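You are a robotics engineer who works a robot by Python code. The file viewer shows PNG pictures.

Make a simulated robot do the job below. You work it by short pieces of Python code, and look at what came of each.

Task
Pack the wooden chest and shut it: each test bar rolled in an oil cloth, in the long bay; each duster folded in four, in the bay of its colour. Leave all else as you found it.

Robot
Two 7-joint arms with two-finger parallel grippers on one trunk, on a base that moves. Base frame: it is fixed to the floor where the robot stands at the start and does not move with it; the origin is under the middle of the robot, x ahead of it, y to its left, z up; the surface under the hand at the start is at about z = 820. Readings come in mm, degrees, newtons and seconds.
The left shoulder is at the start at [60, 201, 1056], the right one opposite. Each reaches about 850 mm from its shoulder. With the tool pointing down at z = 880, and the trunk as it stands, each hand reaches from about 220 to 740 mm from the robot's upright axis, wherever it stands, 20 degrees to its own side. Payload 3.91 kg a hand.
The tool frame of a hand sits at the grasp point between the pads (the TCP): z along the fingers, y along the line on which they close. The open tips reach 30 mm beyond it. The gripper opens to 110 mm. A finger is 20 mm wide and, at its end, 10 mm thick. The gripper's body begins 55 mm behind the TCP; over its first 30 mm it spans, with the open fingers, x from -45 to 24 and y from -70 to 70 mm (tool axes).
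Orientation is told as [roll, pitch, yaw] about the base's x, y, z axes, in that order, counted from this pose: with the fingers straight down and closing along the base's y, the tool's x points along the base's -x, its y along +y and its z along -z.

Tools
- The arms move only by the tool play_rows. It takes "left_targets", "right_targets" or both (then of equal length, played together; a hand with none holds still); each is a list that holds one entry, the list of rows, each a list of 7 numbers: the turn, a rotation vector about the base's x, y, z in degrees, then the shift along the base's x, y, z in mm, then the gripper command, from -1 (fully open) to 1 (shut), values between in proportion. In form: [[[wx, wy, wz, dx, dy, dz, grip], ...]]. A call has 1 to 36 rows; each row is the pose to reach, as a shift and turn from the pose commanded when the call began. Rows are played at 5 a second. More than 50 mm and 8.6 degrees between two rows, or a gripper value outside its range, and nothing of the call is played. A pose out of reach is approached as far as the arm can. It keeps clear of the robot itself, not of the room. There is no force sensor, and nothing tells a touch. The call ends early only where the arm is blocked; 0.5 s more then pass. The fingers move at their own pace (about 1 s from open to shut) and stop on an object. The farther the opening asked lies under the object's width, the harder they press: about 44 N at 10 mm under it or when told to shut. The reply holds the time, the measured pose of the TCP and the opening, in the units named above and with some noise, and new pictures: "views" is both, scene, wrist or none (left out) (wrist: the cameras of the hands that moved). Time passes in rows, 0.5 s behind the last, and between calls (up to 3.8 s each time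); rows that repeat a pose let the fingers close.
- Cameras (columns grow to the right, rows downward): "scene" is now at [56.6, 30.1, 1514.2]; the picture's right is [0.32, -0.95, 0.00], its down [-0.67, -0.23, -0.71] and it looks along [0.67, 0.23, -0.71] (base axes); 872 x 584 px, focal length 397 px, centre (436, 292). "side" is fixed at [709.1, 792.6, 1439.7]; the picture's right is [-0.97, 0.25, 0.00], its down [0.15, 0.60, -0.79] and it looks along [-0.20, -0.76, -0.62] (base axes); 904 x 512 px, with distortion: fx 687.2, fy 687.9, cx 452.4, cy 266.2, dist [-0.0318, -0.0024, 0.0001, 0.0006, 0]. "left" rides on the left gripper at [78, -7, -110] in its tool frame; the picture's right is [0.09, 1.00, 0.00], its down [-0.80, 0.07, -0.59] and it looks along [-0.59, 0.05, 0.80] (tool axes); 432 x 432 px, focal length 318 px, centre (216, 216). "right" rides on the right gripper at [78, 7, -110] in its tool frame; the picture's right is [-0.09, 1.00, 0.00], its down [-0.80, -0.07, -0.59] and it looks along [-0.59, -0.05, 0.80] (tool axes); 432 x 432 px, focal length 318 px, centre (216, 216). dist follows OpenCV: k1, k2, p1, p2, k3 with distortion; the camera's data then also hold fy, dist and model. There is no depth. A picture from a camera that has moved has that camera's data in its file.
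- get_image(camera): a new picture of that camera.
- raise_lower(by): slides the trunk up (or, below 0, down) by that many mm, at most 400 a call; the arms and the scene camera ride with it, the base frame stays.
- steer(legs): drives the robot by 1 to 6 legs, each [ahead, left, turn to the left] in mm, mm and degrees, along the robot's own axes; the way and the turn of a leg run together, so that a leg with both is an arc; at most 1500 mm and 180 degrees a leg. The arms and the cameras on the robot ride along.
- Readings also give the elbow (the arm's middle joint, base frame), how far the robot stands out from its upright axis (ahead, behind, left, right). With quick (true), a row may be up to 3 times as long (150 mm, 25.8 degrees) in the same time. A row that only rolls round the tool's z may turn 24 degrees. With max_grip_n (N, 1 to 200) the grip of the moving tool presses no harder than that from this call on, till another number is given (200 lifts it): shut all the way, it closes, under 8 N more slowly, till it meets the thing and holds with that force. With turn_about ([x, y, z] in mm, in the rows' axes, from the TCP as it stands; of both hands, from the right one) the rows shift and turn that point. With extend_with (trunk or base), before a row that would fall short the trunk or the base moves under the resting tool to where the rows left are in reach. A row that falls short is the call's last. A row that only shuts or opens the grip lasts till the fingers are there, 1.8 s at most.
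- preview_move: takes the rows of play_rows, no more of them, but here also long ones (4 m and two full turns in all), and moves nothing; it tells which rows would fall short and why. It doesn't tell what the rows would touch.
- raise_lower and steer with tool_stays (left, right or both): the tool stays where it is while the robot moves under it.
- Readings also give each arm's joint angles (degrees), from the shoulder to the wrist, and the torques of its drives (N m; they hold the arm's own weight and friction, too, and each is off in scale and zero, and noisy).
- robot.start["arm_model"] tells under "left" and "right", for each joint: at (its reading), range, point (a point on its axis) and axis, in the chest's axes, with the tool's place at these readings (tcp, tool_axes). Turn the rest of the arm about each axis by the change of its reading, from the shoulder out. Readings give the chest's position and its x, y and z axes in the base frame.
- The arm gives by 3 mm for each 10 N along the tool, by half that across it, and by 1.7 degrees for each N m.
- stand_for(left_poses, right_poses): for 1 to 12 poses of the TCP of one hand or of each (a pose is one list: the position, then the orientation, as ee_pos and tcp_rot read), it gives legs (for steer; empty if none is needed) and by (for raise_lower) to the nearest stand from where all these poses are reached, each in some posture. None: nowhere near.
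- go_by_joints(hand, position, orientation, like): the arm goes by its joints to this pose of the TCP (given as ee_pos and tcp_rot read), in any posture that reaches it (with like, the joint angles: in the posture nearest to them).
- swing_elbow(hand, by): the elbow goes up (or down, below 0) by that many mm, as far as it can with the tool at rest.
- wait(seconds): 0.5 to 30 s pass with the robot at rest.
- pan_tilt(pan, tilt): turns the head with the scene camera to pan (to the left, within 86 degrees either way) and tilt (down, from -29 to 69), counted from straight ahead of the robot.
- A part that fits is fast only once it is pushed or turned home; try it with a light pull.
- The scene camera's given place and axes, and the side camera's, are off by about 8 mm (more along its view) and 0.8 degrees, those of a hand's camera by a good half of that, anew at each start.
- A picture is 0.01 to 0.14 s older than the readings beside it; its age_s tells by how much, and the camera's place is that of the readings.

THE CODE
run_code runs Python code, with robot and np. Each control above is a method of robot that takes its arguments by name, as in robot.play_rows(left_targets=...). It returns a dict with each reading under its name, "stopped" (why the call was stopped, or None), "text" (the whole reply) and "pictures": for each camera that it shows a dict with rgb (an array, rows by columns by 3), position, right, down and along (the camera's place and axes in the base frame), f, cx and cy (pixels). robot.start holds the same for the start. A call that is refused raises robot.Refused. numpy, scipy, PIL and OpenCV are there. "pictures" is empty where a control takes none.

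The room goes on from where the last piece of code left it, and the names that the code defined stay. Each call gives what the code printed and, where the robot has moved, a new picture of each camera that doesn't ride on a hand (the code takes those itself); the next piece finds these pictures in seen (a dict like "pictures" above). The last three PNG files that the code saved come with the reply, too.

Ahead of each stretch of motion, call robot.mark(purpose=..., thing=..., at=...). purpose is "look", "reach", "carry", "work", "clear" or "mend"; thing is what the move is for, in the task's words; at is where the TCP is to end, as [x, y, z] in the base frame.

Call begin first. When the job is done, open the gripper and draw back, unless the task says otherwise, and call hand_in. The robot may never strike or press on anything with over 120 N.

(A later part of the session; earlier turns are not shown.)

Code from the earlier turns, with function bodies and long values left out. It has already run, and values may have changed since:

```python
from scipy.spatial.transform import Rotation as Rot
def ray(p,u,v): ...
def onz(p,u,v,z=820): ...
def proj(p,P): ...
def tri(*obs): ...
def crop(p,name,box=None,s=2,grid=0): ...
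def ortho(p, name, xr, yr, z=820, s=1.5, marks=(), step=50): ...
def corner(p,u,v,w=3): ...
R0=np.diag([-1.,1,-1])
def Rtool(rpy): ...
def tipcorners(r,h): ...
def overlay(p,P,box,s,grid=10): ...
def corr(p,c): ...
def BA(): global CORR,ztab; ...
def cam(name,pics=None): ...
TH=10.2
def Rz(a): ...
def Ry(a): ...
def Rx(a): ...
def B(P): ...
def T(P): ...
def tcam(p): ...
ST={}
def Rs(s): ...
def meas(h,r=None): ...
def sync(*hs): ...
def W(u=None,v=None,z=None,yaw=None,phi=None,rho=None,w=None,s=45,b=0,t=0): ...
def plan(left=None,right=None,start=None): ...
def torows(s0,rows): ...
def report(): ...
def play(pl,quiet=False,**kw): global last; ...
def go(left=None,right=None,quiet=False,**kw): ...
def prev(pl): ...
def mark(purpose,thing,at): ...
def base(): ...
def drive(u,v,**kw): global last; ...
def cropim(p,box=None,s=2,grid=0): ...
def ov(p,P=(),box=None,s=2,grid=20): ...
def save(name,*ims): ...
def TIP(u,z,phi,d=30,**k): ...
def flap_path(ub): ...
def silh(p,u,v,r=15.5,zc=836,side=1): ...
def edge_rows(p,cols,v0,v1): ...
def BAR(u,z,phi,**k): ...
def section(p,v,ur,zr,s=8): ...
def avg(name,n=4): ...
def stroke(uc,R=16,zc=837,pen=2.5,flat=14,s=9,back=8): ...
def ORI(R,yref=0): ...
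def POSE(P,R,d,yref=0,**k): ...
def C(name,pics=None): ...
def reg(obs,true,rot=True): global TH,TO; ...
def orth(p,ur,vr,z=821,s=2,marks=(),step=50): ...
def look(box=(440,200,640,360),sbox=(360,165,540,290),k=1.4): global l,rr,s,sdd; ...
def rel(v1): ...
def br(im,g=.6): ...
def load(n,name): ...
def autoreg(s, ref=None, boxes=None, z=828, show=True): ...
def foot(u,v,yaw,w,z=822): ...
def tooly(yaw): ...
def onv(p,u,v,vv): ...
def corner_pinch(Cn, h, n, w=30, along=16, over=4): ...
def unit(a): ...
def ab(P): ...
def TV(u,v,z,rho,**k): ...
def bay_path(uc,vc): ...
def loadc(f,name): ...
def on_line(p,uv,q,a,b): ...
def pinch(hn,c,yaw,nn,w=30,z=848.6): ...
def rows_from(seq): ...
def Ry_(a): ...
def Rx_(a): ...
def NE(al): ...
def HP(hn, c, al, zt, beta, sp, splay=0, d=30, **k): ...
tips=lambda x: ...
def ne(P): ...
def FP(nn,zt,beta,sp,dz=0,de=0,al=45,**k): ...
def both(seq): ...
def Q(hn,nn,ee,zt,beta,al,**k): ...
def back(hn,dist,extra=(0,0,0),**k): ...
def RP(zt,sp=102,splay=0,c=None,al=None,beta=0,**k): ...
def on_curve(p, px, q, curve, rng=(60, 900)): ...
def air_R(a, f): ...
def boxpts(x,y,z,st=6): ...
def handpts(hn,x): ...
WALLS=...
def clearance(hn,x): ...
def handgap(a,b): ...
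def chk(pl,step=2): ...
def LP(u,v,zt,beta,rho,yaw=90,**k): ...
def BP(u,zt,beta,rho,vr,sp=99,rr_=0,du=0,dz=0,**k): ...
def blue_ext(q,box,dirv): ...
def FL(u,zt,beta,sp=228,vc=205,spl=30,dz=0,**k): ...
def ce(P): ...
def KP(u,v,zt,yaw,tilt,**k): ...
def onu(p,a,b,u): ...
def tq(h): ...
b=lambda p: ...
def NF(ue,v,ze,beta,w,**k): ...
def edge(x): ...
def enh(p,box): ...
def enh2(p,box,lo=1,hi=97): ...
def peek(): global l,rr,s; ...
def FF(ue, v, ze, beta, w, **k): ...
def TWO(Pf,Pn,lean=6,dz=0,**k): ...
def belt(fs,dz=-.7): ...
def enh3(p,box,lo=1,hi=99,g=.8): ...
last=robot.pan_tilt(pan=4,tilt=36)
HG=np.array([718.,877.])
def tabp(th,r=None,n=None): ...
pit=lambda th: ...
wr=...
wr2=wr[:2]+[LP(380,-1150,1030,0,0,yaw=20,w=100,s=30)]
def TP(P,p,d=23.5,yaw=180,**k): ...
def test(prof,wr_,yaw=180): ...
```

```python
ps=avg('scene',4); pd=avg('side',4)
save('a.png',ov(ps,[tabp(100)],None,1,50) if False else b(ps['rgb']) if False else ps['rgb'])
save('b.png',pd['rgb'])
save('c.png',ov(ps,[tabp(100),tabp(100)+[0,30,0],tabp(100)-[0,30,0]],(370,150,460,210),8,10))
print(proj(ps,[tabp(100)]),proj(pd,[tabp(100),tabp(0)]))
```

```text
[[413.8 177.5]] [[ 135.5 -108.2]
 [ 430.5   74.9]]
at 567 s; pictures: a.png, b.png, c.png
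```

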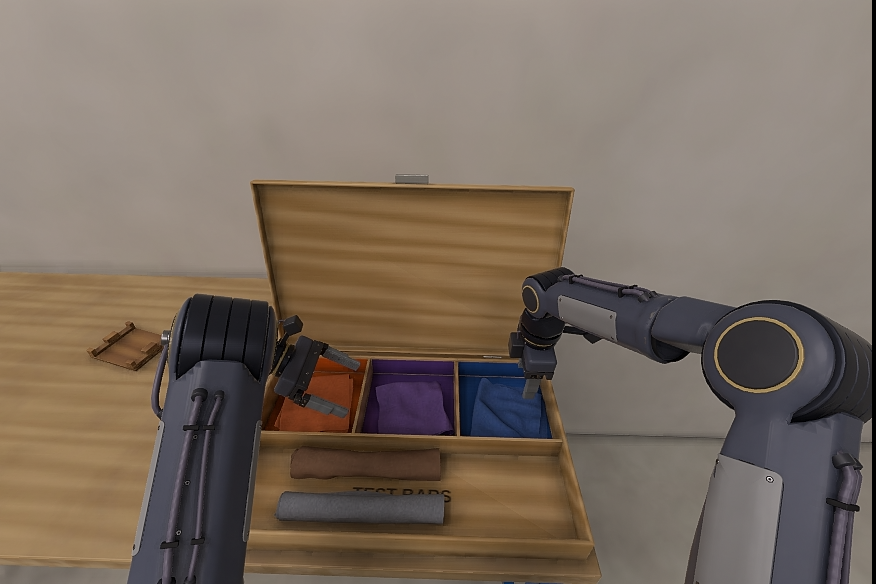

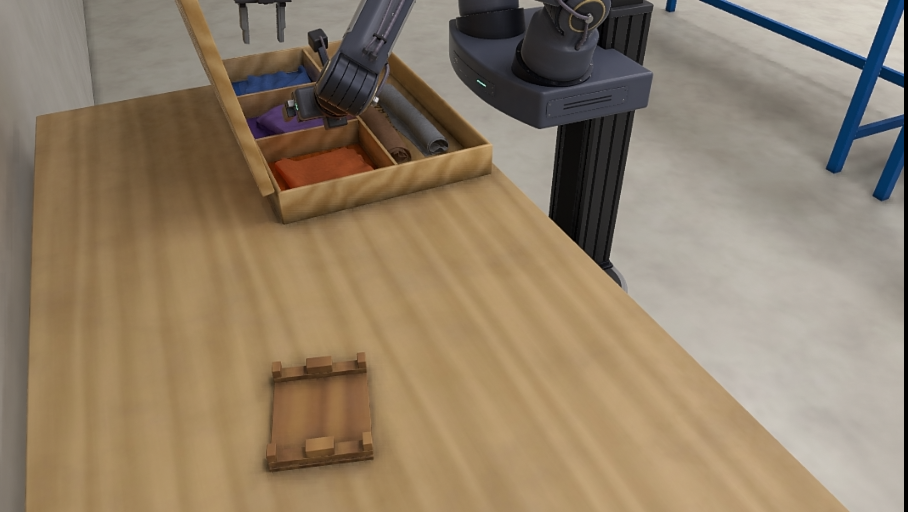

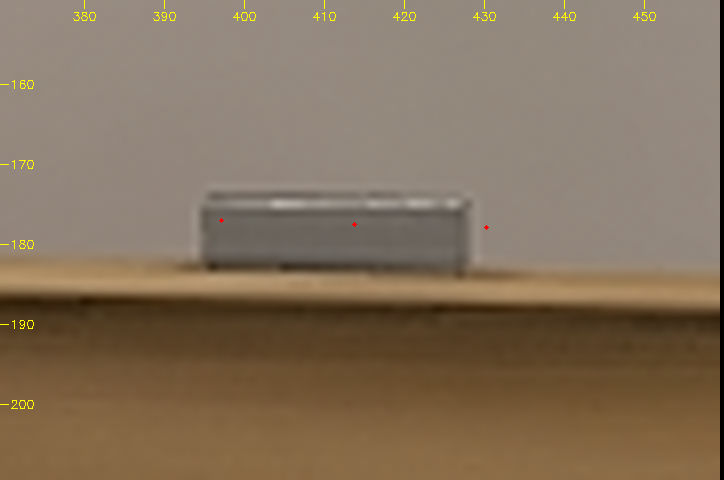

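```python
prof=[84,80,62,35]
pit=lambda th: float(np.interp(th,[0,30,60,100],prof))
VT=-559
d0=np.array([np.cos(np.radians(35)),0,-np.sin(np.radians(35))])
wl=[LP(565,-460,1010,8,-46,yaw=72,w=100,s=42,b=.9),LP(610,-520,1220,40,-16,yaw=24,w=92,s=46,b=.9),TP(tabp(100)-70*d0,35,yaw=0,w=88,s=36)]
pl=plan(left=wl,right=wr)
chk(pl); prev(pl)
```

```text
0 ([584.0, -454.0, 941.0], (50.4, 'finger', 'div')) ([606.0, -795.0, 943.0], (68.3, 'body', 'lid')) 297
2 ([571.0, -460.0, 997.0], (95.5, 'finger', 'div')) ([587.0, -813.0, 975.0], (88.6, 'body', 'lid')) 296
4 ([573.0, -471.0, 1045.0], (115.1, 'finger', 'lid')) ([562.0, -840.0, 993.0], (113.8, 'body', 'lid')) 304
6 ([583.0, -484.0, 1089.0], (121.7, 'finger', 'lid')) ([533.0, -871.0, 1002.0], (125.0, 'finger', 'right')) 317
8 ([592.0, -496.0, 1134.0], (129.7, 'finger', 'lid')) ([504.0, -902.0, 1012.0], (136.8, 'finger', 'right')) 331
10 ([602.0, -509.0, 1180.0], (137.8, 'finger', 'lid')) ([475.0, -933.0, 1022.0], (152.5, 'finger', 'right')) 344
12 ([628.0, -523.0, 1222.0], (126.6, 'finger', 'lid')) ([443.0, -963.0, 1028.0], (167.9, 'finger', 'right')) 359
14 ([682.0, -540.0, 1257.0], (86.1, 'finger', 'lid')) ([407.0, -992.0, 1030.0], (180.1, 'finger', 'right')) 382
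16 ([745.0, -559.0, 1290.0], (406.8, 'cam', 'd1')) ([370.0, -1020.0, 1030.0], (192.5, 'finger', 'front')) 410
every row is in reach
at 567 s; pictures: scene, side
```

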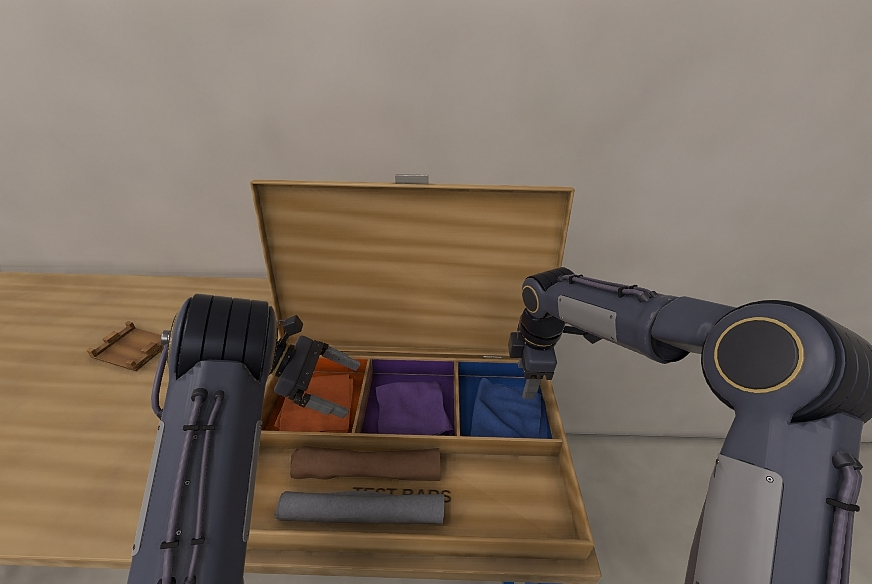

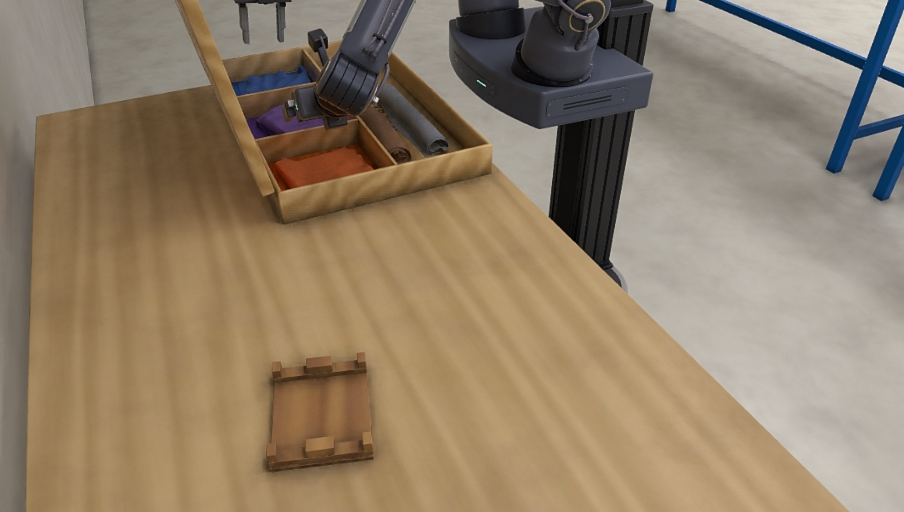

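```python
mark('reach','lid of the chest',pl['left'][-1])
play(pl)
pw=avg('left',4); ps=avg('scene',4)
print(last['left_elbow'],last['right_elbow']) if 'left_elbow' in last else print(last['text'])
save('a.png',ov(pw,[tabp(100),tabp(100)+[0,30,0],tabp(100)-[0,30,0]],(0,0,432,432),2,50))
save('c.png',ov(ps,[tabp(100),tabp(100)+[0,30,0],tabp(100)-[0,30,0]],(340,100,500,220),5,10))
```

```text
t 572.4 rows 17
left cmd [ 720.1 -559.  1307.7    0.   -55.    -0.    88. ] meas [ 720.2 -560.1 1306.8    0.   -54.9   -0.3   88. ] q [-51.9, 48.8, -69.2, 45.7, 22.8, 52.5, 4.3]
right cmd [  370. -1020.  1060.    40.     0.    -0.   100.] meas [  369.4 -1022.2  1058.7    40.     -0.2     0.1    99.9] q [16.7, -0.2, -3.3, 104.2, -19.8, 69.8, -55.7]
[344.2, -474.5, 1332.8] [246.0, -900.9, 1371.8]
at 572 s; pictures: scene, side, a.png, c.png
```

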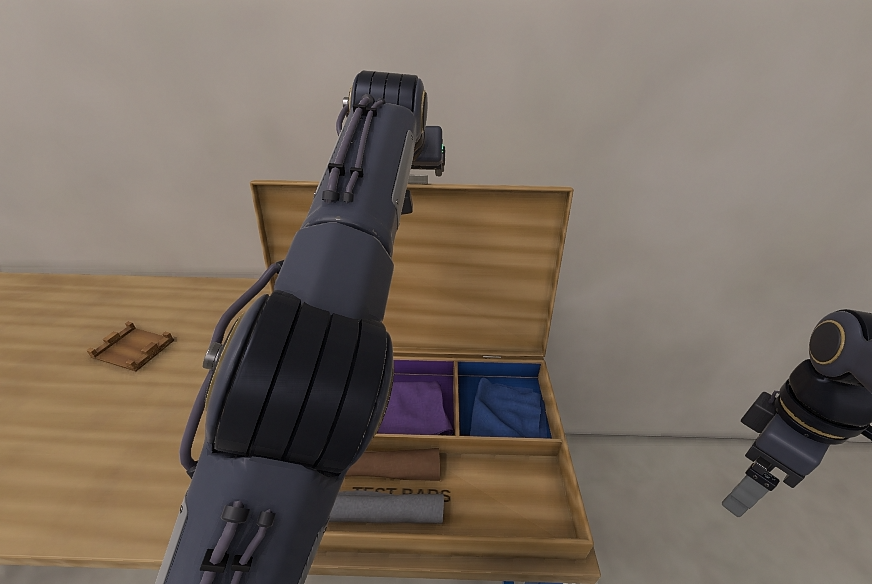

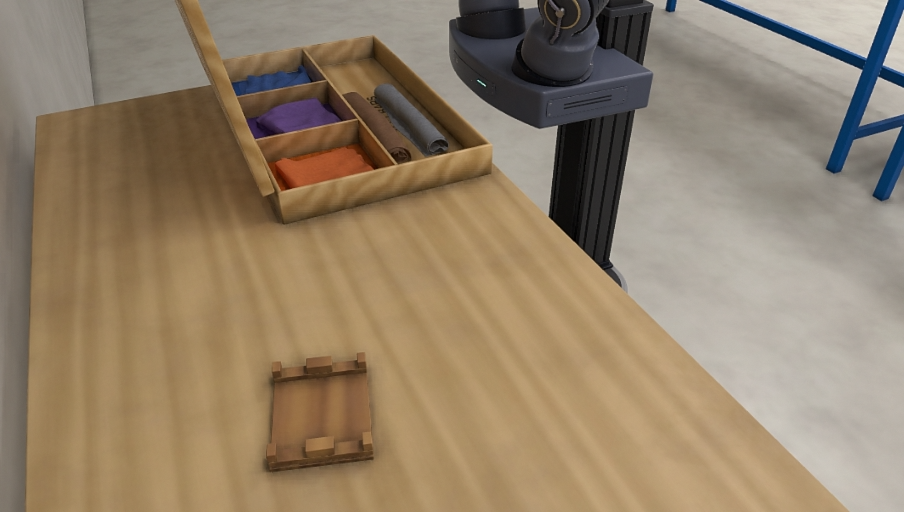

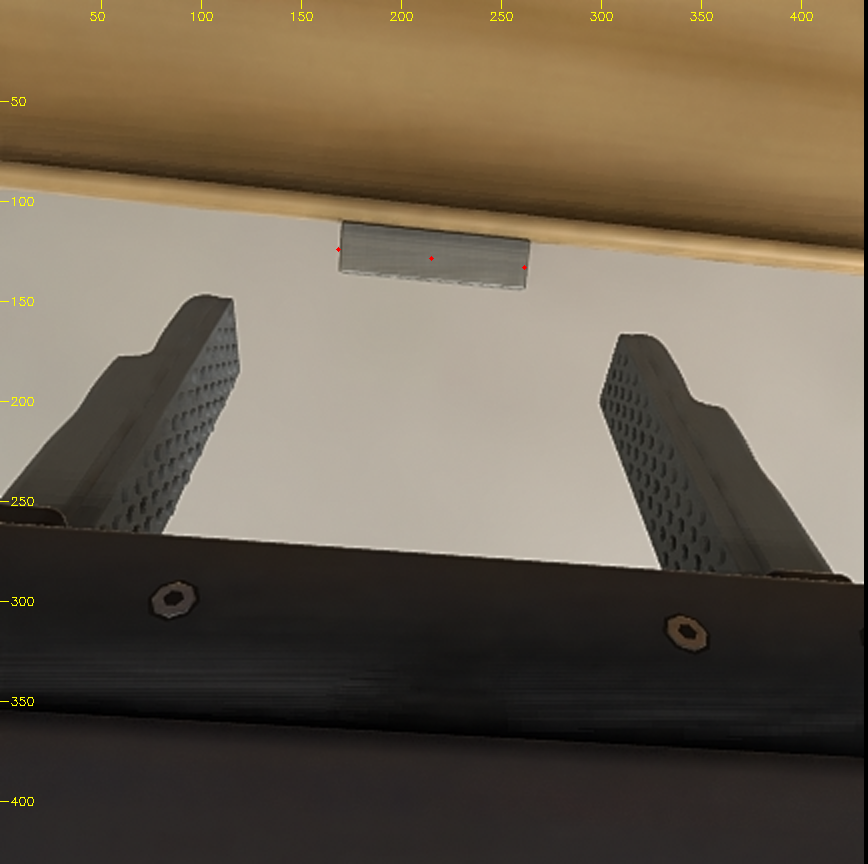

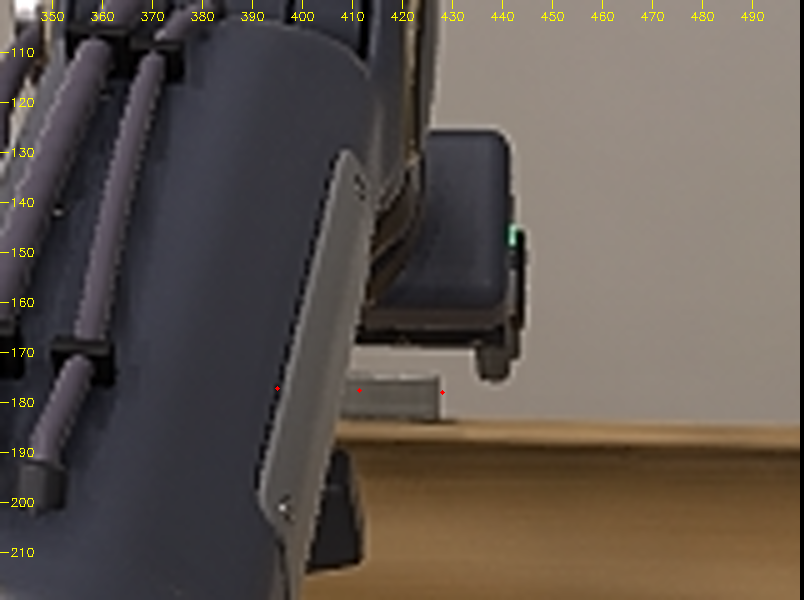

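```python
save('a.png',ov(pw,[],(150,90,290,160),6,10))
print(pw['position'],ps['position'])
```

```text
[ 591.8 -564.6 1306.6] [  97.1 -622.5 1520.8]
at 572 s; pictures: a.png
```

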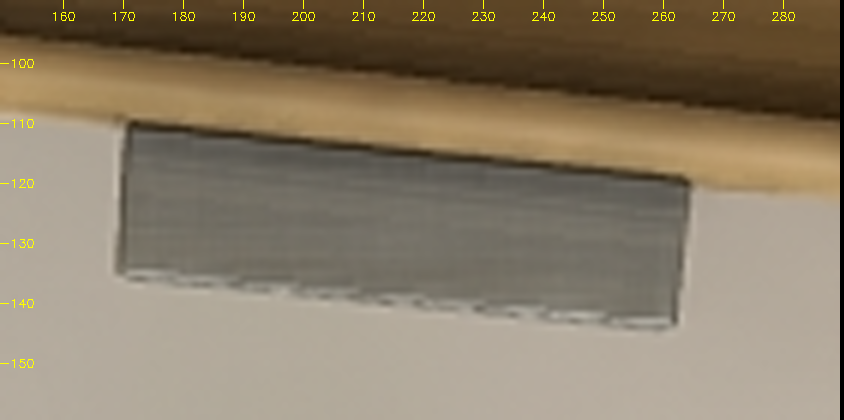

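```python
for nm,(a,b_),(c,d) in [('base',((170.3,109.8),(264.5,119.5)),((427.8,183.4),(394.8,182.6))),('tip',((169,135.3),(262.3,144)),((428.2,175.2),(394.8,174.8)))]:
    print(nm, tri((pw,*a),(ps,*c)), tri((pw,*b_),(ps,*d)))
    for u in (786,790,794,798,802):
        A=onu(pw,*a,u);Bq=onu(pw,*b_,u); A2=onu(ps,*c,u);B2=onu(ps,*d,u)
        print(u,np.round((A+Bq)/2,1),round(np.linalg.norm(A-Bq),1),np.round((A2+B2)/2,1),round(np.linalg.norm(A2-B2),1))
# lid edge
for px in [(216,101.5),(216,108),(216,114.5)]:
    print(px,[np.round(onu(pw,*px,u),1) for u in (780,790,800)])
# finger check
x=meas('left');R=Rs(x)
pts=[x[:3]+R@np.array([sx,sy*x[6]/2,30]) for sx in(10,-10) for sy in(-1,1)]
print(proj(pw,pts))
```

```text
base (array([ 795.2, -588.7, 1245. ]), [0.4, 0.4]) (array([ 784.2, -530. , 1248.9]), [0.1, 0.1])
786 [ 786.  -558.6 1248.3] 57.6 [ 786.  -559.5 1248.2] 59.6
790 [ 790.  -558.5 1247.1] 58.8 [ 790.  -559.1 1246.6] 60.0
794 [ 794.  -558.3 1245.9] 60.0 [ 794.  -558.8 1245. ] 60.3
798 [ 798.  -558.2 1244.7] 61.2 [ 798.  -558.4 1243.4] 60.7
802 [ 802.  -558.1 1243.5] 62.4 [ 802.  -558.  1241.9] 61.0
tip (array([ 796.1, -588.8, 1260.5]), [1.1, 1.1]) (array([ 779.7, -531.1, 1264.9]), [0.1, 0.1])
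786 [ 786.  -558.4 1263.5] 57.1 [ 786.  -560.2 1263. ] 59.6
790 [ 790.  -558.2 1262.6] 58.3 [ 790.  -559.8 1261.5] 60.0
794 [ 794.  -558.1 1261.7] 59.5 [ 794.  -559.5 1260. ] 60.3
798 [ 798.  -558.  1260.8] 60.6 [ 798.  -559.1 1258.5] 60.7
802 [ 802.  -557.9 1259.9] 61.8 [ 802.  -558.8 1257. ] 61.0
(216, 101.5) [array([ 780. , -560.4, 1242.5]), array([ 790. , -560.2, 1239.1]), array([ 800. , -560. , 1235.7])]
(216, 108) [array([ 780. , -560.1, 1246.3]), array([ 790. , -559.9, 1243.1]), array([ 800. , -559.7, 1239.9])]
(216, 114.5) [array([ 780. , -559.8, 1250.1]), array([ 790. , -559.6, 1247.1]), array([ 800. , -559.3, 1244.1])]
[[117.5 147.3]
 [307.2 163.8]
 [121.2 185.2]
 [296.9 199.3]]
at 572 s; pictures: none, as the robot has not moved
```

```python
pd=avg('side',8); ps=avg('scene',6)
print(WALLS)
save('a.png',ov(pd,[[718,-268,877],[718,-268,820]],(230,140,320,230),10,10))
save('b.png',ov(ps,[[718,-750,877],[718,-850,877]],(460,330,570,385),8,10))
```

```text
{'left': ((341, 708), (-277, -268), (820, 875.4)), 'right': ((341, 708), (-853, -845), (820, 875.4)), 'front': ((341, 348), (-853, -267), (820, 875.4)), 'back': ((701, 708), (-853, -267), (820, 875.4)), 'div': ((513, 520), (-853, -267), (820, 875.4)), 'd1': ((513, 708), (-468, -460), (820, 875.4)), 'd2': ((513, 708), (-660, -652), (820, 875.4)), 'bars': ((365, 485), (-630, -355), (820, 868))}
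at 572 s; pictures: a.png, b.png
```

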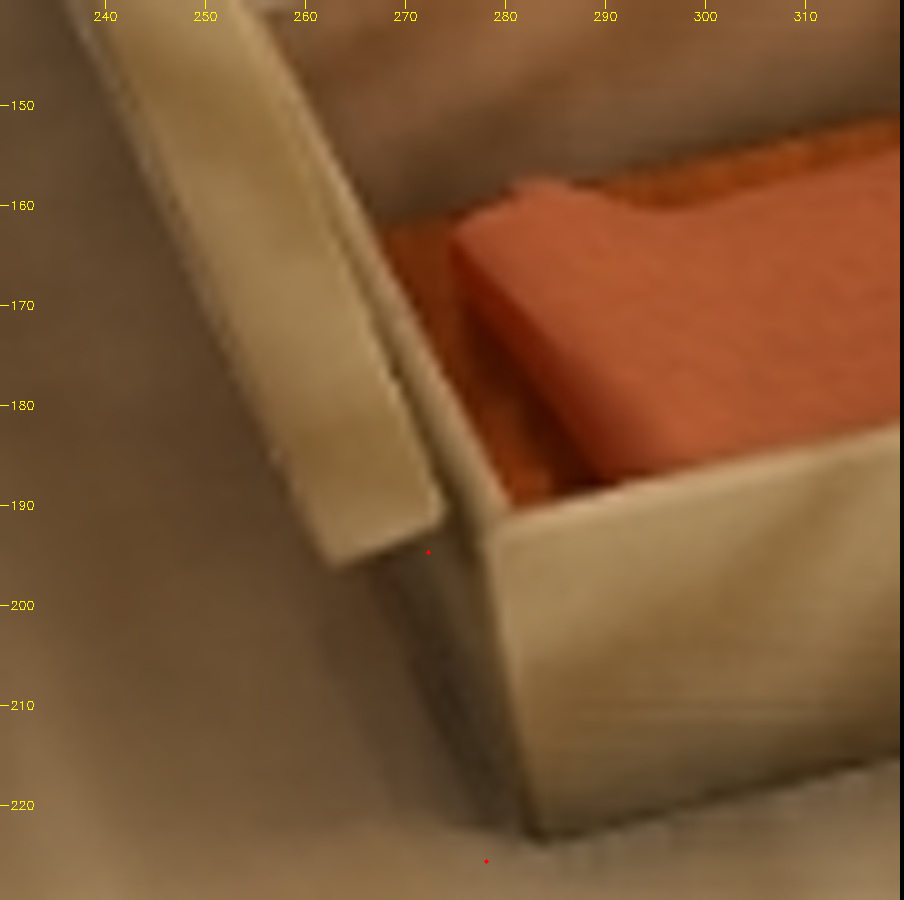

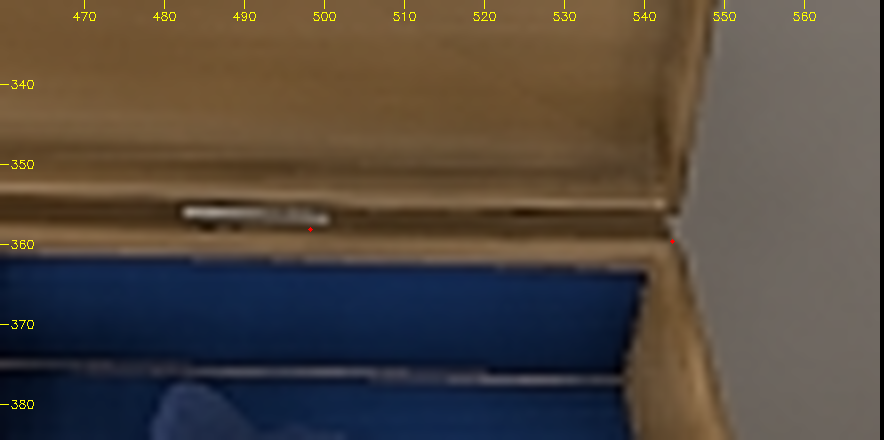

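```python
for nm,px in dict(lid_in=(274,191),lid_out=(262.5,196.5),wall_top=(278,193.5),wall_bot=(283,224),lid_in_up=(255,142),lid_out_up=(237,142),front_top=(492,144.5),front_bot=(491.5,174.5)).items():
    print(nm,np.round(onv(pd,*px,-268),1))
save('a.png',ov(pd,[],(450,125,510,185),12,10))
# rim inner edge in wrist cam
for px in [(216,101.5),(216,114.5)]:
    print([np.round(onu(pw,*px,u),1) for u in (779,781,783,785,787)])
for px in [(412,183),(412,187.5)]:
    print([np.round(onu(ps,*px,u),1) for u in (779,783,787,791,795)])
print([np.round(onu(ps,491,356,u),1) for u in (712,716,720,724)])
```

```text
lid_in [ 714.5 -268.   882.8]
lid_out [ 732.9 -268.   877.8]
wall_top [ 709.3 -268.   877. ]
wall_bot [ 710.2 -268.   821. ]
lid_in_up [ 728.3 -268.   968.6]
lid_out_up [ 752.9 -268.   974.1]
front_top [ 344.5 -268.   879.3]
front_bot [ 343.2 -268.   820.6]
[array([ 779. , -560.5, 1242.8]), array([ 781. , -560.4, 1242.2]), array([ 783. , -560.4, 1241.5]), array([ 785. , -560.3, 1240.8]), array([ 787. , -560.3, 1240.1])]
[array([ 779. , -559.8, 1250.4]), array([ 781. , -559.8, 1249.8]), array([ 783. , -559.7, 1249.2]), array([ 785. , -559.7, 1248.6]), array([ 787. , -559.6, 1248. ])]
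[array([ 779. , -561.4, 1251. ]), array([ 783. , -561.1, 1249.4]), array([ 787. , -560.7, 1247.8]), array([ 791. , -560.4, 1246.3]), array([ 795. , -560. , 1244.7])]
[array([ 779. , -561.2, 1242.6]), array([ 783. , -560.9, 1241. ]), array([ 787. , -560.5, 1239.3]), array([ 791. , -560.2, 1237.7]), array([ 795. , -559.8, 1236.1])]
[array([ 712. , -732.2,  889.3]), array([ 716. , -732.9,  885.2]), array([ 720. , -733.6,  881. ]), array([ 724. , -734.3,  876.9])]
at 572 s; pictures: a.png
```

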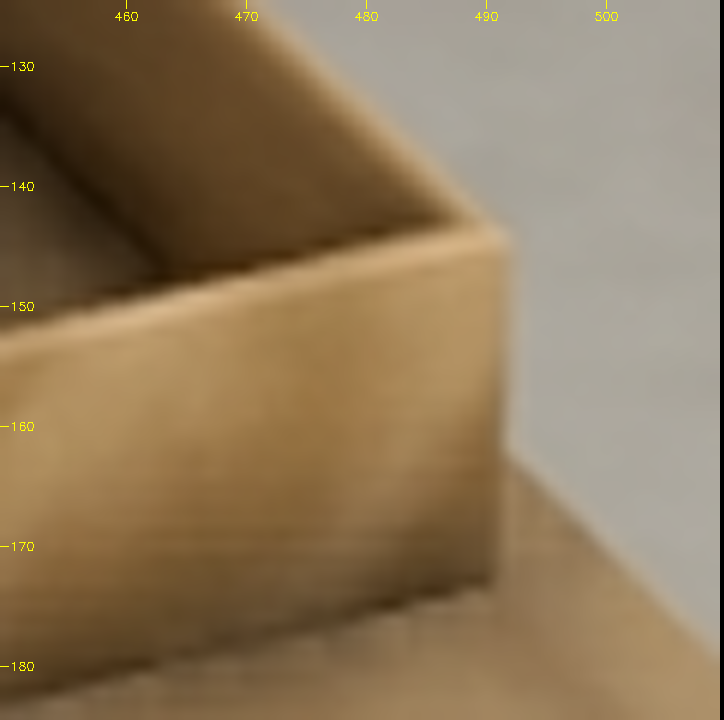

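```python
RT,NT=388.5,14.0
def tabq(th,r=None,n=None):
    P=tabp(th,r,n); P[1]=-557.8+0.01*(P[0]-797); return P
print(tabq(100),tabq(0))
pl=plan(left=[TP(tabq(100),35,d=23,yaw=0,w=76,s=22)])
mark('reach','tab of the lid',pl['left'][-1])
play(pl)
pw=avg('left',4)
save('a.png',ov(pw,[tabq(100),tabq(100)+[0,30,0],tabq(100)-[0,30,0]],(80,90,350,260),4,20))
print(tq('left'))
```

```text
[ 799.2 -557.8 1257.2] [ 329.5 -562.5  891. ]
t 573.8 rows 4
left cmd [ 780.4 -557.8 1270.4    0.   -55.    -0.    76. ] meas [ 780.9 -558.4 1269.5   -0.1  -54.8   -0.2   75.7] q [-38.8, 56.5, -63.8, 31.5, 25.9, 53.5, 5.4]
right cmd [  370. -1020.  1060.    40.     0.    -0.   100.] meas [  369.2 -1022.1  1058.8    40.     -0.2     0.1    99.9] q [16.7, -0.2, -3.3, 104.2, -19.8, 69.8, -55.7]
[ -5.9 -14.9  -2.5  -4.8  -0.2  -0.7   0.1]
at 574 s; pictures: scene, side, a.png
```

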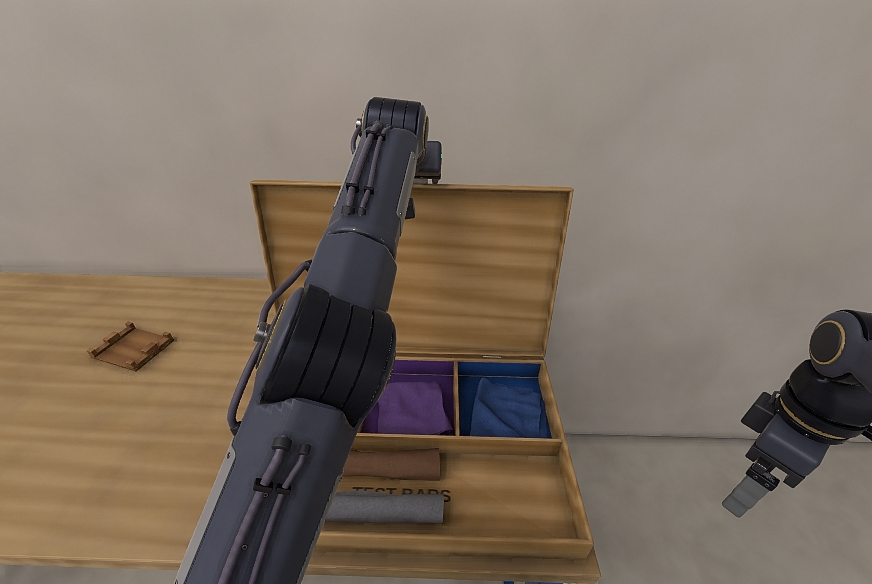

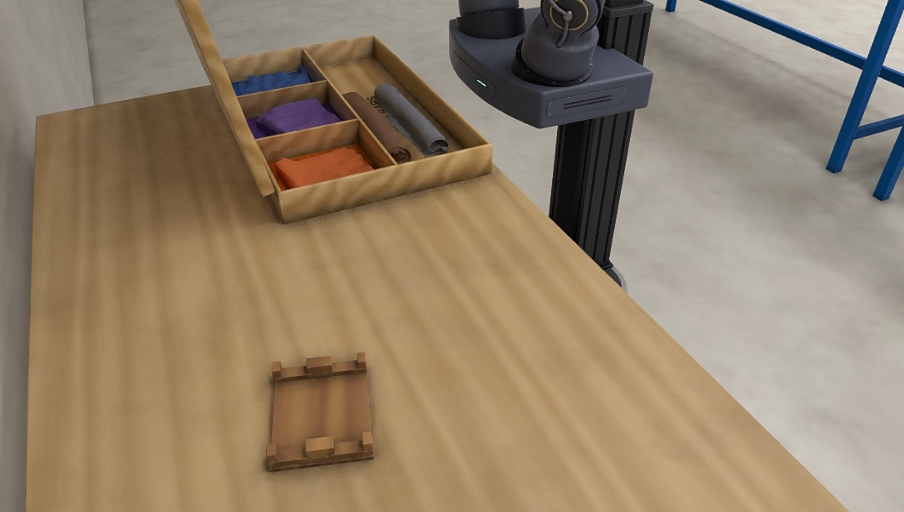

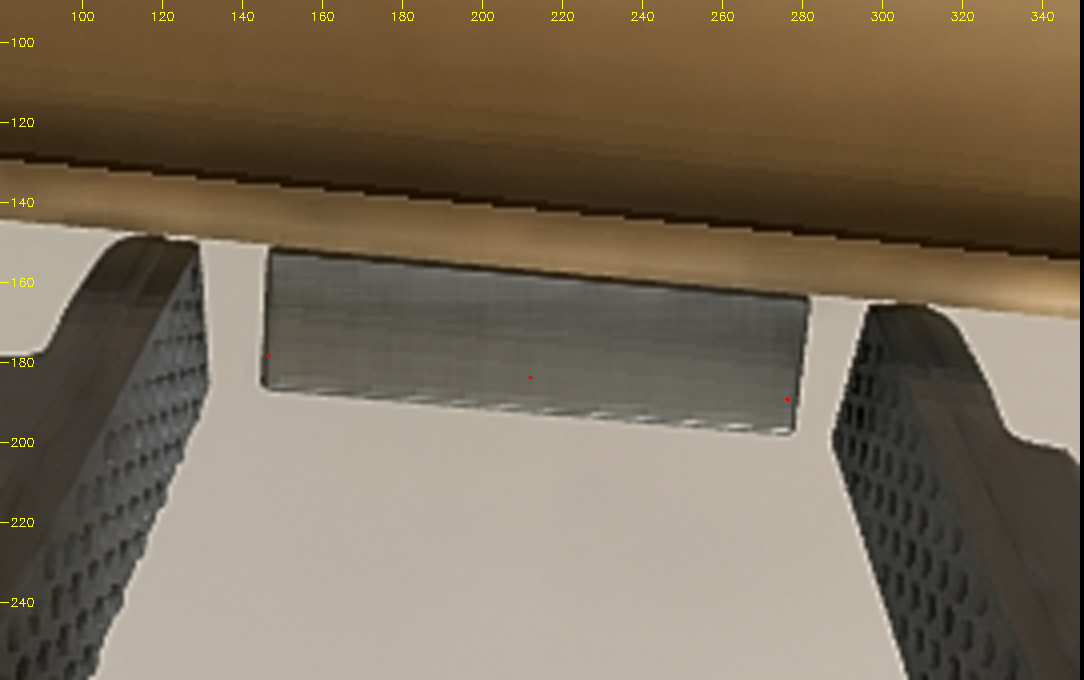

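```python
def tabfit(p,a,b_,w=60):
    o,d1=ray(p,*a);_,d2=ray(p,*b_)
    # both corners at equal u,z approx: solve along v-plane separation w
    d1=d1/np.hypot(d1[0],d1[2]); d2=d2/np.hypot(d2[0],d2[2]); t=w/abs(d1[1]-d2[1])
    return o+t*(d1+d2)/2
x=meas('left');R=Rs(x)
for nm,a,b_ in [('base',(146.5,151.2),(282,163.5)),('tip',(144.8,186.8),(278,198.3))]:
    P=tabfit(pw,a,b_); print(nm,P.round(1),(R.T@(P-x[:3])).round(1))
print(last.get('max_grip_n'), [k for k in last])
```

```text
base [ 793.2 -557.6 1245.9] [12.2  0.9 23.7]
tip [ 795.4 -557.6 1261.3] [-1.7  0.9 16.6]
None ['stopped', 'text', 'clock', 'left_ee_pos', 'left_tcp_rot', 'left_width', 'left_joint angles', 'left_joint torques', 'left_elbow', 'right_ee_pos', 'right_tcp_rot', 'right_width', 'right_joint angles', 'right_joint torques', 'right_elbow', "left joints allow a turn about the tool's z of", 'trunk travel left (down, up)', 'robot x, y, heading', 'stands out', 'chest position', 'chest axes', 'head pan, tilt', 'pictures']
at 574 s; pictures: none, as the robot has not moved
```

```python
print(last['text'])
am=robot.start['arm_model']['left']; print(am)
for pe in (10,25,40):
    prof_=[pe,35,45,35]
    pl=plan(left=[TP(tabq(th),float(np.interp(th,[0,30,60,100],prof_)),d=23,yaw=0) for th in range(95,-1,-5)])
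    print(pe,len(pl['left'])); prev(pl)
```

```text
clock: 573.8
left_ee_pos: [865.2, -403.3, 1269.5]
left_tcp_rot: [-0.3, -54.8, 10.1]
left_width: 75.7
left_joint angles: [-38.8, 56.5, -63.8, 31.5, 25.9, 53.5, 5.4]
left_joint torques: [-5.93, -14.87, -2.51, -4.8, -0.21, -0.72, 0.05]
left_elbow: [402.3, -455.3, 1291.7]
right_ee_pos: [539.4, -930.9, 1058.8]
right_tcp_rot: [-0.1, -0.2, 49.9]
right_width: 99.9
right_joint angles: [16.7, -0.2, -3.3, 104.2, -19.8, 69.8, -55.7]
right_joint torques: [-2.05, -7.05, 2.27, -5.31, 0.01, 0.1, 0.02]
right_elbow: [243.2, -900.9, 1373.6]
left joints allow a turn about the tool's z of: [190.0, -170.0]
trunk travel left (down, up): [-499.0, 91.0]
robot x, y, heading: [139.2, -596.0, 8.4]
stands out: [777.0, 287.0, 298.0, 459.0]
chest position: [143.0, -597.2, 1053.9]
chest axes: [[0.9891, 0.1472, -0.0017], [-0.1472, 0.9891, 0.0009], [0.0019, -0.0007, 1.0]]
head pan, tilt: [4.0, 36.0]
{'at': [15.39, 11.74, -2.72, 87.78, -19.16, 74.86, -13.88], 'range': [[-129.0, 129.0], [-84.0, 118.0], [-147.0, 147.0], [2.0, 152.0], [-164.0, 164.0], [-115.0, 115.0], [-172.0, 172.0]], 'point': [[58.5, 145.5, -150.7], [58.3, 200.5, 0.5], [78.0, 239.6, 91.9], [124.1, 330.9, 305.3], [217.7, 354.0, 279.5], [416.6, 403.2, 224.6], [416.8, 403.3, 154.6]], 'axis': [[-0.0016, 0.3421, 0.9397], [-0.2648, 0.906, -0.3303], [-0.1947, -0.3857, -0.9019], [-0.3092, 0.8967, -0.3167], [-0.9377, -0.2319, 0.2588], [-0.24, 0.9708, 0.0003], [-0.0023, -0.0008, 1.0]], 'slides': [False, False, False, False, False, False, False], 'tcp': [417.1, 403.4, 19.6], 'tool_axes': [[-1.0, -0.0001, -0.0023], [-0.0001, 1.0, 0.0009], [0.0023, 0.0008, -1.0]]}
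10 20
left hand would fall short: row 17, 18, 19, 20 (row 17: joint 4 at its end (1 is at the shoulder); short by 25.0 mm and 3.0 degrees; the last pose is in reach with the trunk moved by -200.0 mm; with extend_with the robot looks for a place from which the rows are in reach)
25 20
left hand would fall short: row 17, 18, 19, 20 (row 17: joint 4 at its end (1 is at the shoulder); short by 5.0 mm and 0.0 degrees; the last pose is in reach with the trunk moved by -150.0 mm; with extend_with the robot looks for a place from which the rows are in reach)
40 20
left hand would fall short: row 19, 20 (row 19: joint 4 at its end (1 is at the shoulder); short by 31.0 mm and 1.0 degrees; the last pose is in reach with the trunk moved by -100.0 mm; with extend_with the robot looks for a place from which the rows are in reach)
at 574 s; pictures: scene, side
```

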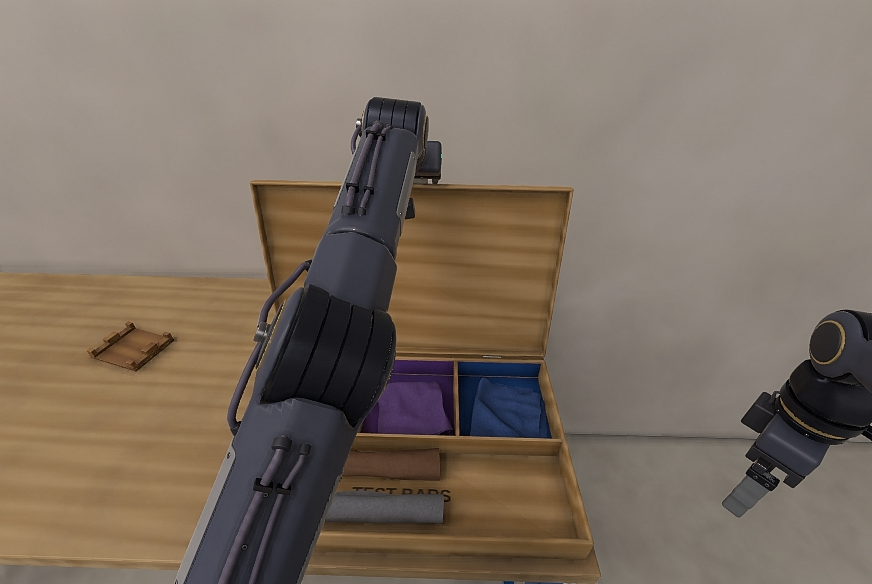

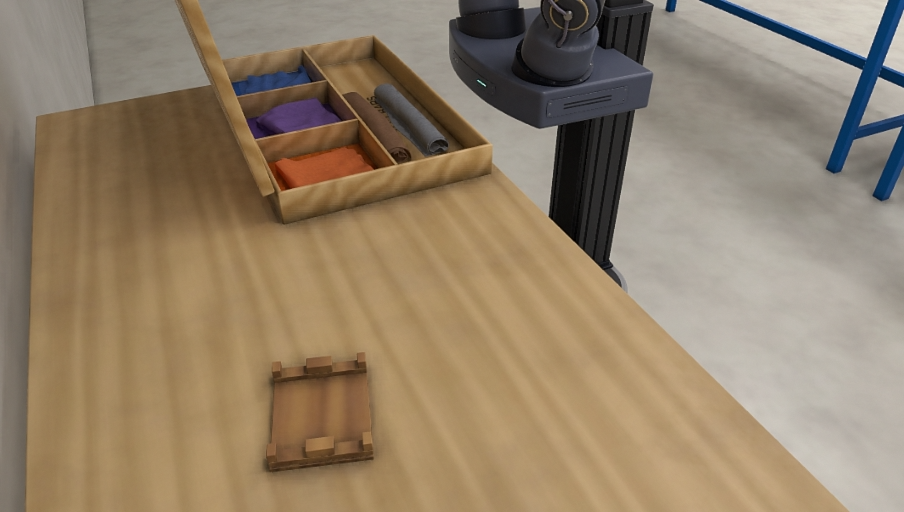

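```python
def basepose(w):
    x=np.array([a if a is not None else 0 for a in w['x']],float)
    Rb=Rz(TH)@Rs(x); e=Rot.from_matrix(Rb@R0.T).as_euler('xyz',degrees=True)
    return [*map(float,B(x[:3])),*map(float,e)]
print(basepose(TP(tabq(100),35,d=23,yaw=0)))
for pe in (8,18):
    ps_=[basepose(TP(tabq(th),float(np.interp(th,[0,45],[pe,45])),d=23,yaw=0)) for th in (45,35,25,15,8,0)]
    print(pe,robot.stand_for(left_poses=ps_)['text'][:400])
from scipy.optimize import least_squares
AP=np.array(am['point']);AX=np.array(am['axis']);AX/=np.linalg.norm(AX,axis=1)[:,None];AT=np.array(am['at']);RG=np.array(am['range'])
def fkL(q,cp,cR):
    R=np.eye(3);t=np.zeros(3);J=[]
    for i in range(7):
        J.append(cp+cR@(R@AP[i]+t))
        Ri=Rot.from_rotvec(AX[i]*np.radians(q[i]-AT[i])).as_matrix()
        t=R@(AP[i]-Ri@AP[i])+t; R=R@Ri
    return cp+cR@(R@np.array(am['tcp'])+t), cR@R@np.array(am['tool_axes']).T, np.array(J)
cp=np.array(T(last['chest position'])); cR=Rz(-TH)@np.array(last['chest axes']).T
q0=np.array(last['left_joint angles']); p_,R_,J_=fkL(q0,cp,cR); print(cp,p_.round(1),J_.round())
def ikL(x,q,cp):
    def f(qq):
        p,R,_=fkL(qq,cp,cR); return np.r_[p-x[:3],200*Rot.from_matrix(R@Rs(x).T).as_rotvec(),0.03*(qq-q)]
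    s=least_squares(f,np.clip(q,RG[:,0]+3.1,RG[:,1]-3.1),bounds=(RG[:,0]+3,RG[:,1]-3)); return s.x,np.linalg.norm(s.fun[:6])
for D in (150,200,250):
  for pe in (15,):
    q=q0.copy(); print('back',D,'pe',pe)
    for th in range(100,-1,-10):
        p=float(np.interp(th,[0,50,70,100],[pe,48,45,35])); x=np.array([a or 0 for a in TP(tabq(th),p,d=23,yaw=0)['x']],float)
        for c in ([cp] if th>50 else [cp,cp-[D,0,0]] if th==50 else [cp-[D,0,0]]):
            q,e=ikL(x,q,c); J=fkL(q,c,cR)[2]; print(th,round(p),q.round(),round(e,1),J[3].round(),J[5].round())
```

```text
[864.6171762566576, -402.726191565802, 1270.35899559398, -7.951386703658792e-16, -55.0, 9.90485203234608]
8 legs: [[0.0, 75.0, 0.0]]
by: -100.0
18 legs: [[-75.0, 75.0, 0.0]]
by: 0.0
[  36.1 -625.2 1053.9] [ 779.4 -560.  1271.3] [[  98. -481.  903.]
 [  99. -426. 1054.]
 [ 164. -459. 1125.]
 [ 316. -534. 1290.]
 [ 411. -542. 1322.]
 [ 611. -559. 1389.]
 [ 669. -559. 1349.]]
back 150 pe 15
100 35 [-39.  57. -64.  31.  26.  54.   6.] 0.0 [ 318. -534. 1289.] [ 612. -558. 1388.]
90 38 [-53.  49. -68.  50.  22.  52.   4.] 0.0 [ 250. -543. 1334.] [ 553. -558. 1407.]
80 42 [-67.  42. -74.  64.  18.  52.   4.] 0.0 [ 187. -540. 1360.] [ 494. -559. 1414.]
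70 45 [-81.  38. -82.  78.  14.  51.   6.] 0.0 [ 128. -532. 1374.] [ 437. -560. 1408.]
60 46 [-98.  37. -92.  92.  11.  49.   9.] 0.0 [  69. -525. 1376.] [ 379. -560. 1386.]
50 48 [-112.   39. -100.  104.   11.   46.   11.] 0.0 [  18. -520. 1369.] [ 326. -561. 1353.]
50 48 [-73.  44. -78.  80.  23.  47.   1.] 0.0 [  15. -558. 1359.] [ 326. -561. 1353.]
40 41 [-88.  43. -84. 102.  24.  27.   0.] 0.0 [ -44. -560. 1365.] [ 258. -562. 1288.]
30 35 [-94.  44. -82. 120.  26.   6.   2.] 0.0 [ -72. -561. 1364.] [ 201. -562. 1213.]
20 28 [-91.  47. -69. 133.  26. -18.   9.] 0.0 [ -58. -578. 1357.] [ 157. -562. 1131.]
10 22 [-82.  61. -54. 140.  28. -43.  24.] 0.0 [ -15. -648. 1307.] [ 126. -562. 1042.]
0 15 [-77.  83. -41. 138.  40. -61.  36.] 0.0 [  20. -722. 1203.] [ 109. -562.  950.]
back 200 pe 15
100 35 [-39.  57. -64.  31.  26.  54.   6.] 0.0 [ 318. -534. 1289.] [ 612. -558. 1388.]
90 38 [-53.  49. -68.  50.  22.  52.   4.] 0.0 [ 250. -543. 1334.] [ 553. -558. 1407.]
80 42 [-67.  42. -74.  64.  18.  52.   4.] 0.0 [ 187. -540. 1360.] [ 494. -559. 1414.]
70 45 [-81.  38. -82.  78.  14.  51.   6.] 0.0 [ 128. -532. 1374.] [ 437. -560. 1408.]
60 46 [-98.  37. -92.  92.  11.  49.   9.] 0.0 [  69. -525. 1376.] [ 379. -560. 1386.]
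50 48 [-112.   39. -100.  104.   11.   46.   11.] 0.0 [  18. -520. 1369.] [ 326. -561. 1353.]
50 48 [-62.  49. -74.  68.  28.  50.  -1.] 0.0 [  15. -566. 1340.] [ 326. -561. 1353.]
40 41 [-76.  46. -78.  93.  28.  29.  -3.] 0.0 [ -46. -570. 1355.] [ 258. -562. 1288.]
30 35 [-82.  44. -74. 111.  30.   6.  -4.] 0.0 [ -73. -564. 1362.] [ 201. -562. 1213.]
20 28 [-79.  45. -62. 125.  27. -19.   3.] 0.0 [ -56. -568. 1358.] [ 157. -562. 1131.]
10 22 [-71.  58. -50. 132.  26. -43.  16.] 0.0 [ -12. -621. 1316.] [ 126. -562. 1042.]
0 15 [-65.  77. -42. 131.  34. -62.  26.] 0.0 [  32. -685. 1226.] [ 109. -562.  950.]
back 250 pe 15
100 35 [-39.  57. -64.  31.  26.  54.   6.] 0.0 [ 318. -534. 1289.] [ 612. -558. 1388.]
90 38 [-53.  49. -68.  50.  22.  52.   4.] 0.0 [ 250. -543. 1334.] [ 553. -558. 1407.]
80 42 [-67.  42. -74.  64.  18.  52.   4.] 0.0 [ 187. -540. 1360.] [ 494. -559. 1414.]
70 45 [-81.  38. -82.  78.  14.  51.   6.] 0.0 [ 128. -532. 1374.] [ 437. -560. 1408.]
60 46 [-98.  37. -92.  92.  11.  49.   9.] 0.0 [  69. -525. 1376.] [ 379. -560. 1386.]
50 48 [-112.   39. -100.  104.   11.   46.   11.] 0.0 [  18. -520. 1369.] [ 326. -561. 1353.]
50 48 [-52.  54. -72.  54.  32.  55.  -1.] 0.0 [  17. -566. 1313.] [ 326. -561. 1353.]
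40 41 [-66.  50. -74.  82.  33.  32.  -6.] 0.0 [ -49. -578. 1339.] [ 258. -562. 1288.]
30 35 [-72.  47. -69. 102.  33.   8.  -8.] 0.0 [ -78. -569. 1352.] [ 201. -562. 1213.]
20 28 [-68.  46. -56. 116.  28. -17.  -2.] 0.0 [ -62. -559. 1353.] [ 157. -562. 1131.]
10 22 [-61.  56. -47. 124.  25. -41.   9.] 0.0 [ -20. -596. 1316.] [ 126. -562. 1042.]
0 15 [-56.  73. -40. 123.  30. -60.  18.] 0.0 [  26. -648. 1238.] [ 109. -562.  950.]
at 574 s; pictures: scene, side
```

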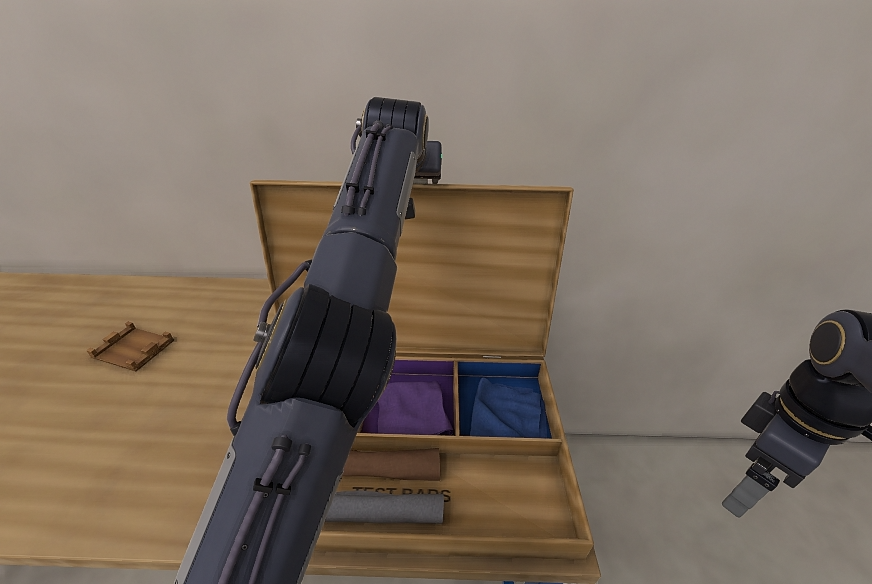

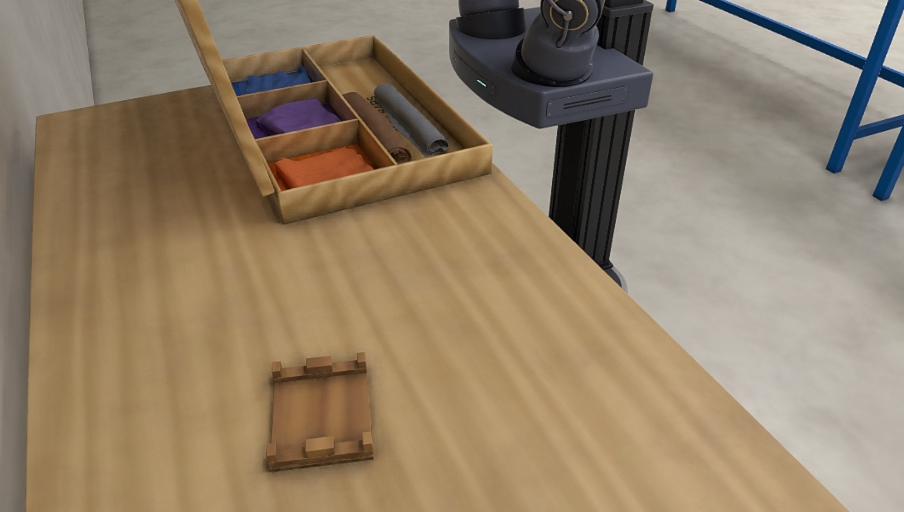

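```python
print([np.round(onz(pd,*px,0)) for px in [(835,172),(883,198),(668,12),(620,280)]], base())
PV=np.array([4.3,0,23.4])
x=ST['left'].copy(); lift=2.2*np.array([np.cos(np.radians(80)),0,np.sin(np.radians(80))])
P0=x[:3]+lift+Rs(x)@PV
R_ARC=np.hypot(P0[0]-HG[0],P0[2]-HG[1]); A0=np.degrees(np.arctan2(P0[2]-HG[1],HG[0]-P0[0]))-100
print(P0,R_ARC,A0)
pit=lambda th: float(np.interp(th,[0,55,100],[10,42,35]))
DV=0
def AW(th,p=None,sh=(0,0,0),**k):
    p=pit(th) if p is None else p
    t=np.radians(th+A0); P=np.array([HG[0]-R_ARC*np.cos(t),0,HG[1]+R_ARC*np.sin(t)]); P[1]=-557.8+0.01*(P[0]-797)+DV
    R=Ry_(-(90-p))@R0
    return POSE(P+np.array(sh,float)-PV[0]*R[:,0],R,PV[2],0,**k)
print(np.round(np.array(AW(100)['x'][:6]),1),x.round(1))
pl=plan(left=[AW(th) for th in range(95,54,-5)]); prev(pl)
for sh in (220,250):
    pl=plan(left=[AW(th) for th in range(95,54,-5)]+[AW(th,sh=(sh,0,0)) for th in range(55,-1,-5)]); print(sh,len(pl['left'])); prev(pl)
```

```text
[array([-1621.,  -933.,     0.]), array([-1634.,  -710.,     0.]), array([-2283., -2858.,     0.]), array([-392., -717.,    0.])] [  32.6 -623.4   -1.5]
[ 797.5 -557.8 1255.6] 386.83730631108017 1.858447355072073
[ 780.8 -557.8 1272.5    0.   -55.    -0. ] [ 780.4 -557.8 1270.4    0.   -55.    -0.    76. ]
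every row is in reach
220 25
every row is in reach
250 26
every row is in reach
at 574 s; pictures: scene, side
```

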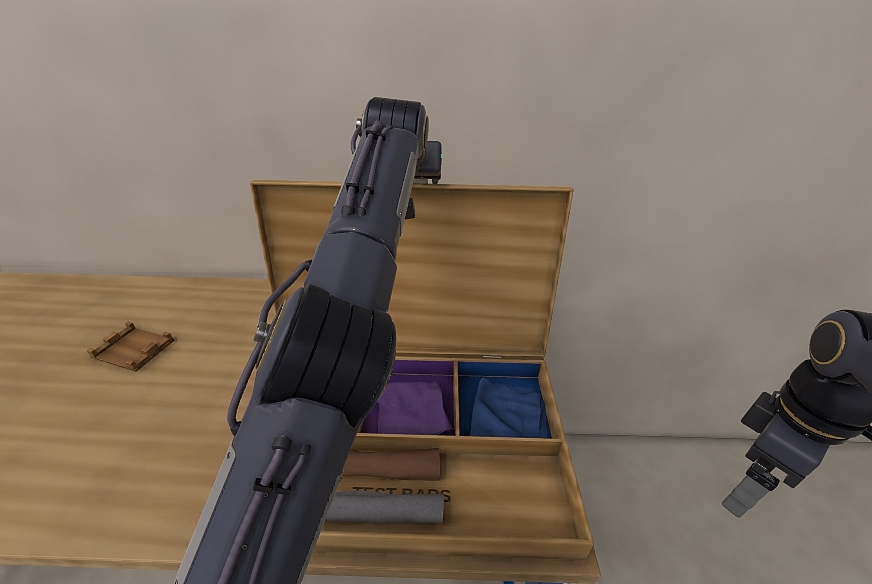

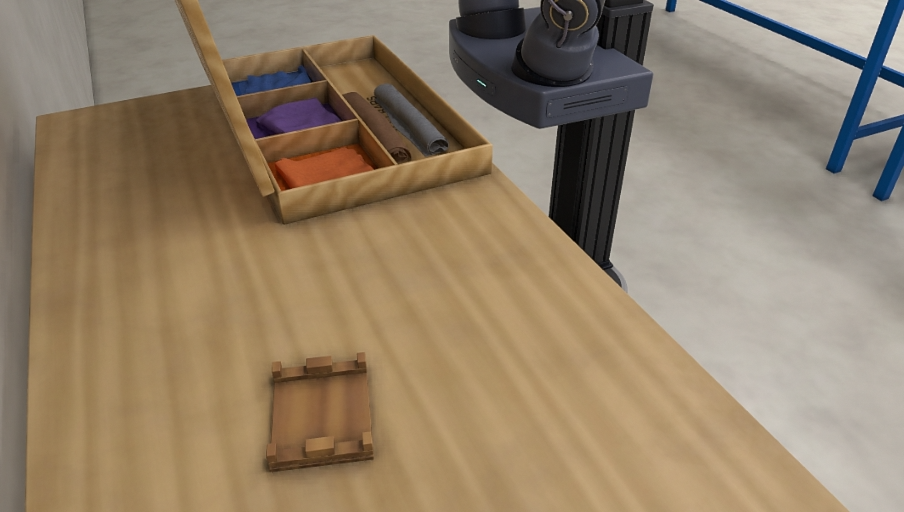

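```python
pl=plan(left=[AW(100,w=66,t=1),W(w=0,t=1)])
mark('reach','tab of the lid',pl['left'][-1])
play(pl,max_grip_n=200)
pw=avg('left',4)
save('a.png',ov(pw,[],(80,90,350,260),4,20))
print(tq('left'))
```

```text
t 575.5 rows 2
left cmd [ 780.8 -557.8 1272.5    0.   -55.    -0.     0. ] meas [ 780.8 -558.1 1270.6   -0.2  -54.9   -0.1   59.7] q [-38.6, 56.6, -63.9, 30.9, 25.7, 54.0, 5.6]
right cmd [  370. -1020.  1060.    40.     0.    -0.   100.] meas [  369.4 -1022.   1058.8    40.     -0.2     0.1    99.9] q [16.7, -0.3, -3.3, 104.2, -19.8, 69.8, -55.7]
[ -7.3 -15.3  -2.   -6.5  -0.1  -0.8   0.1]
at 576 s; pictures: scene, side, a.png
```

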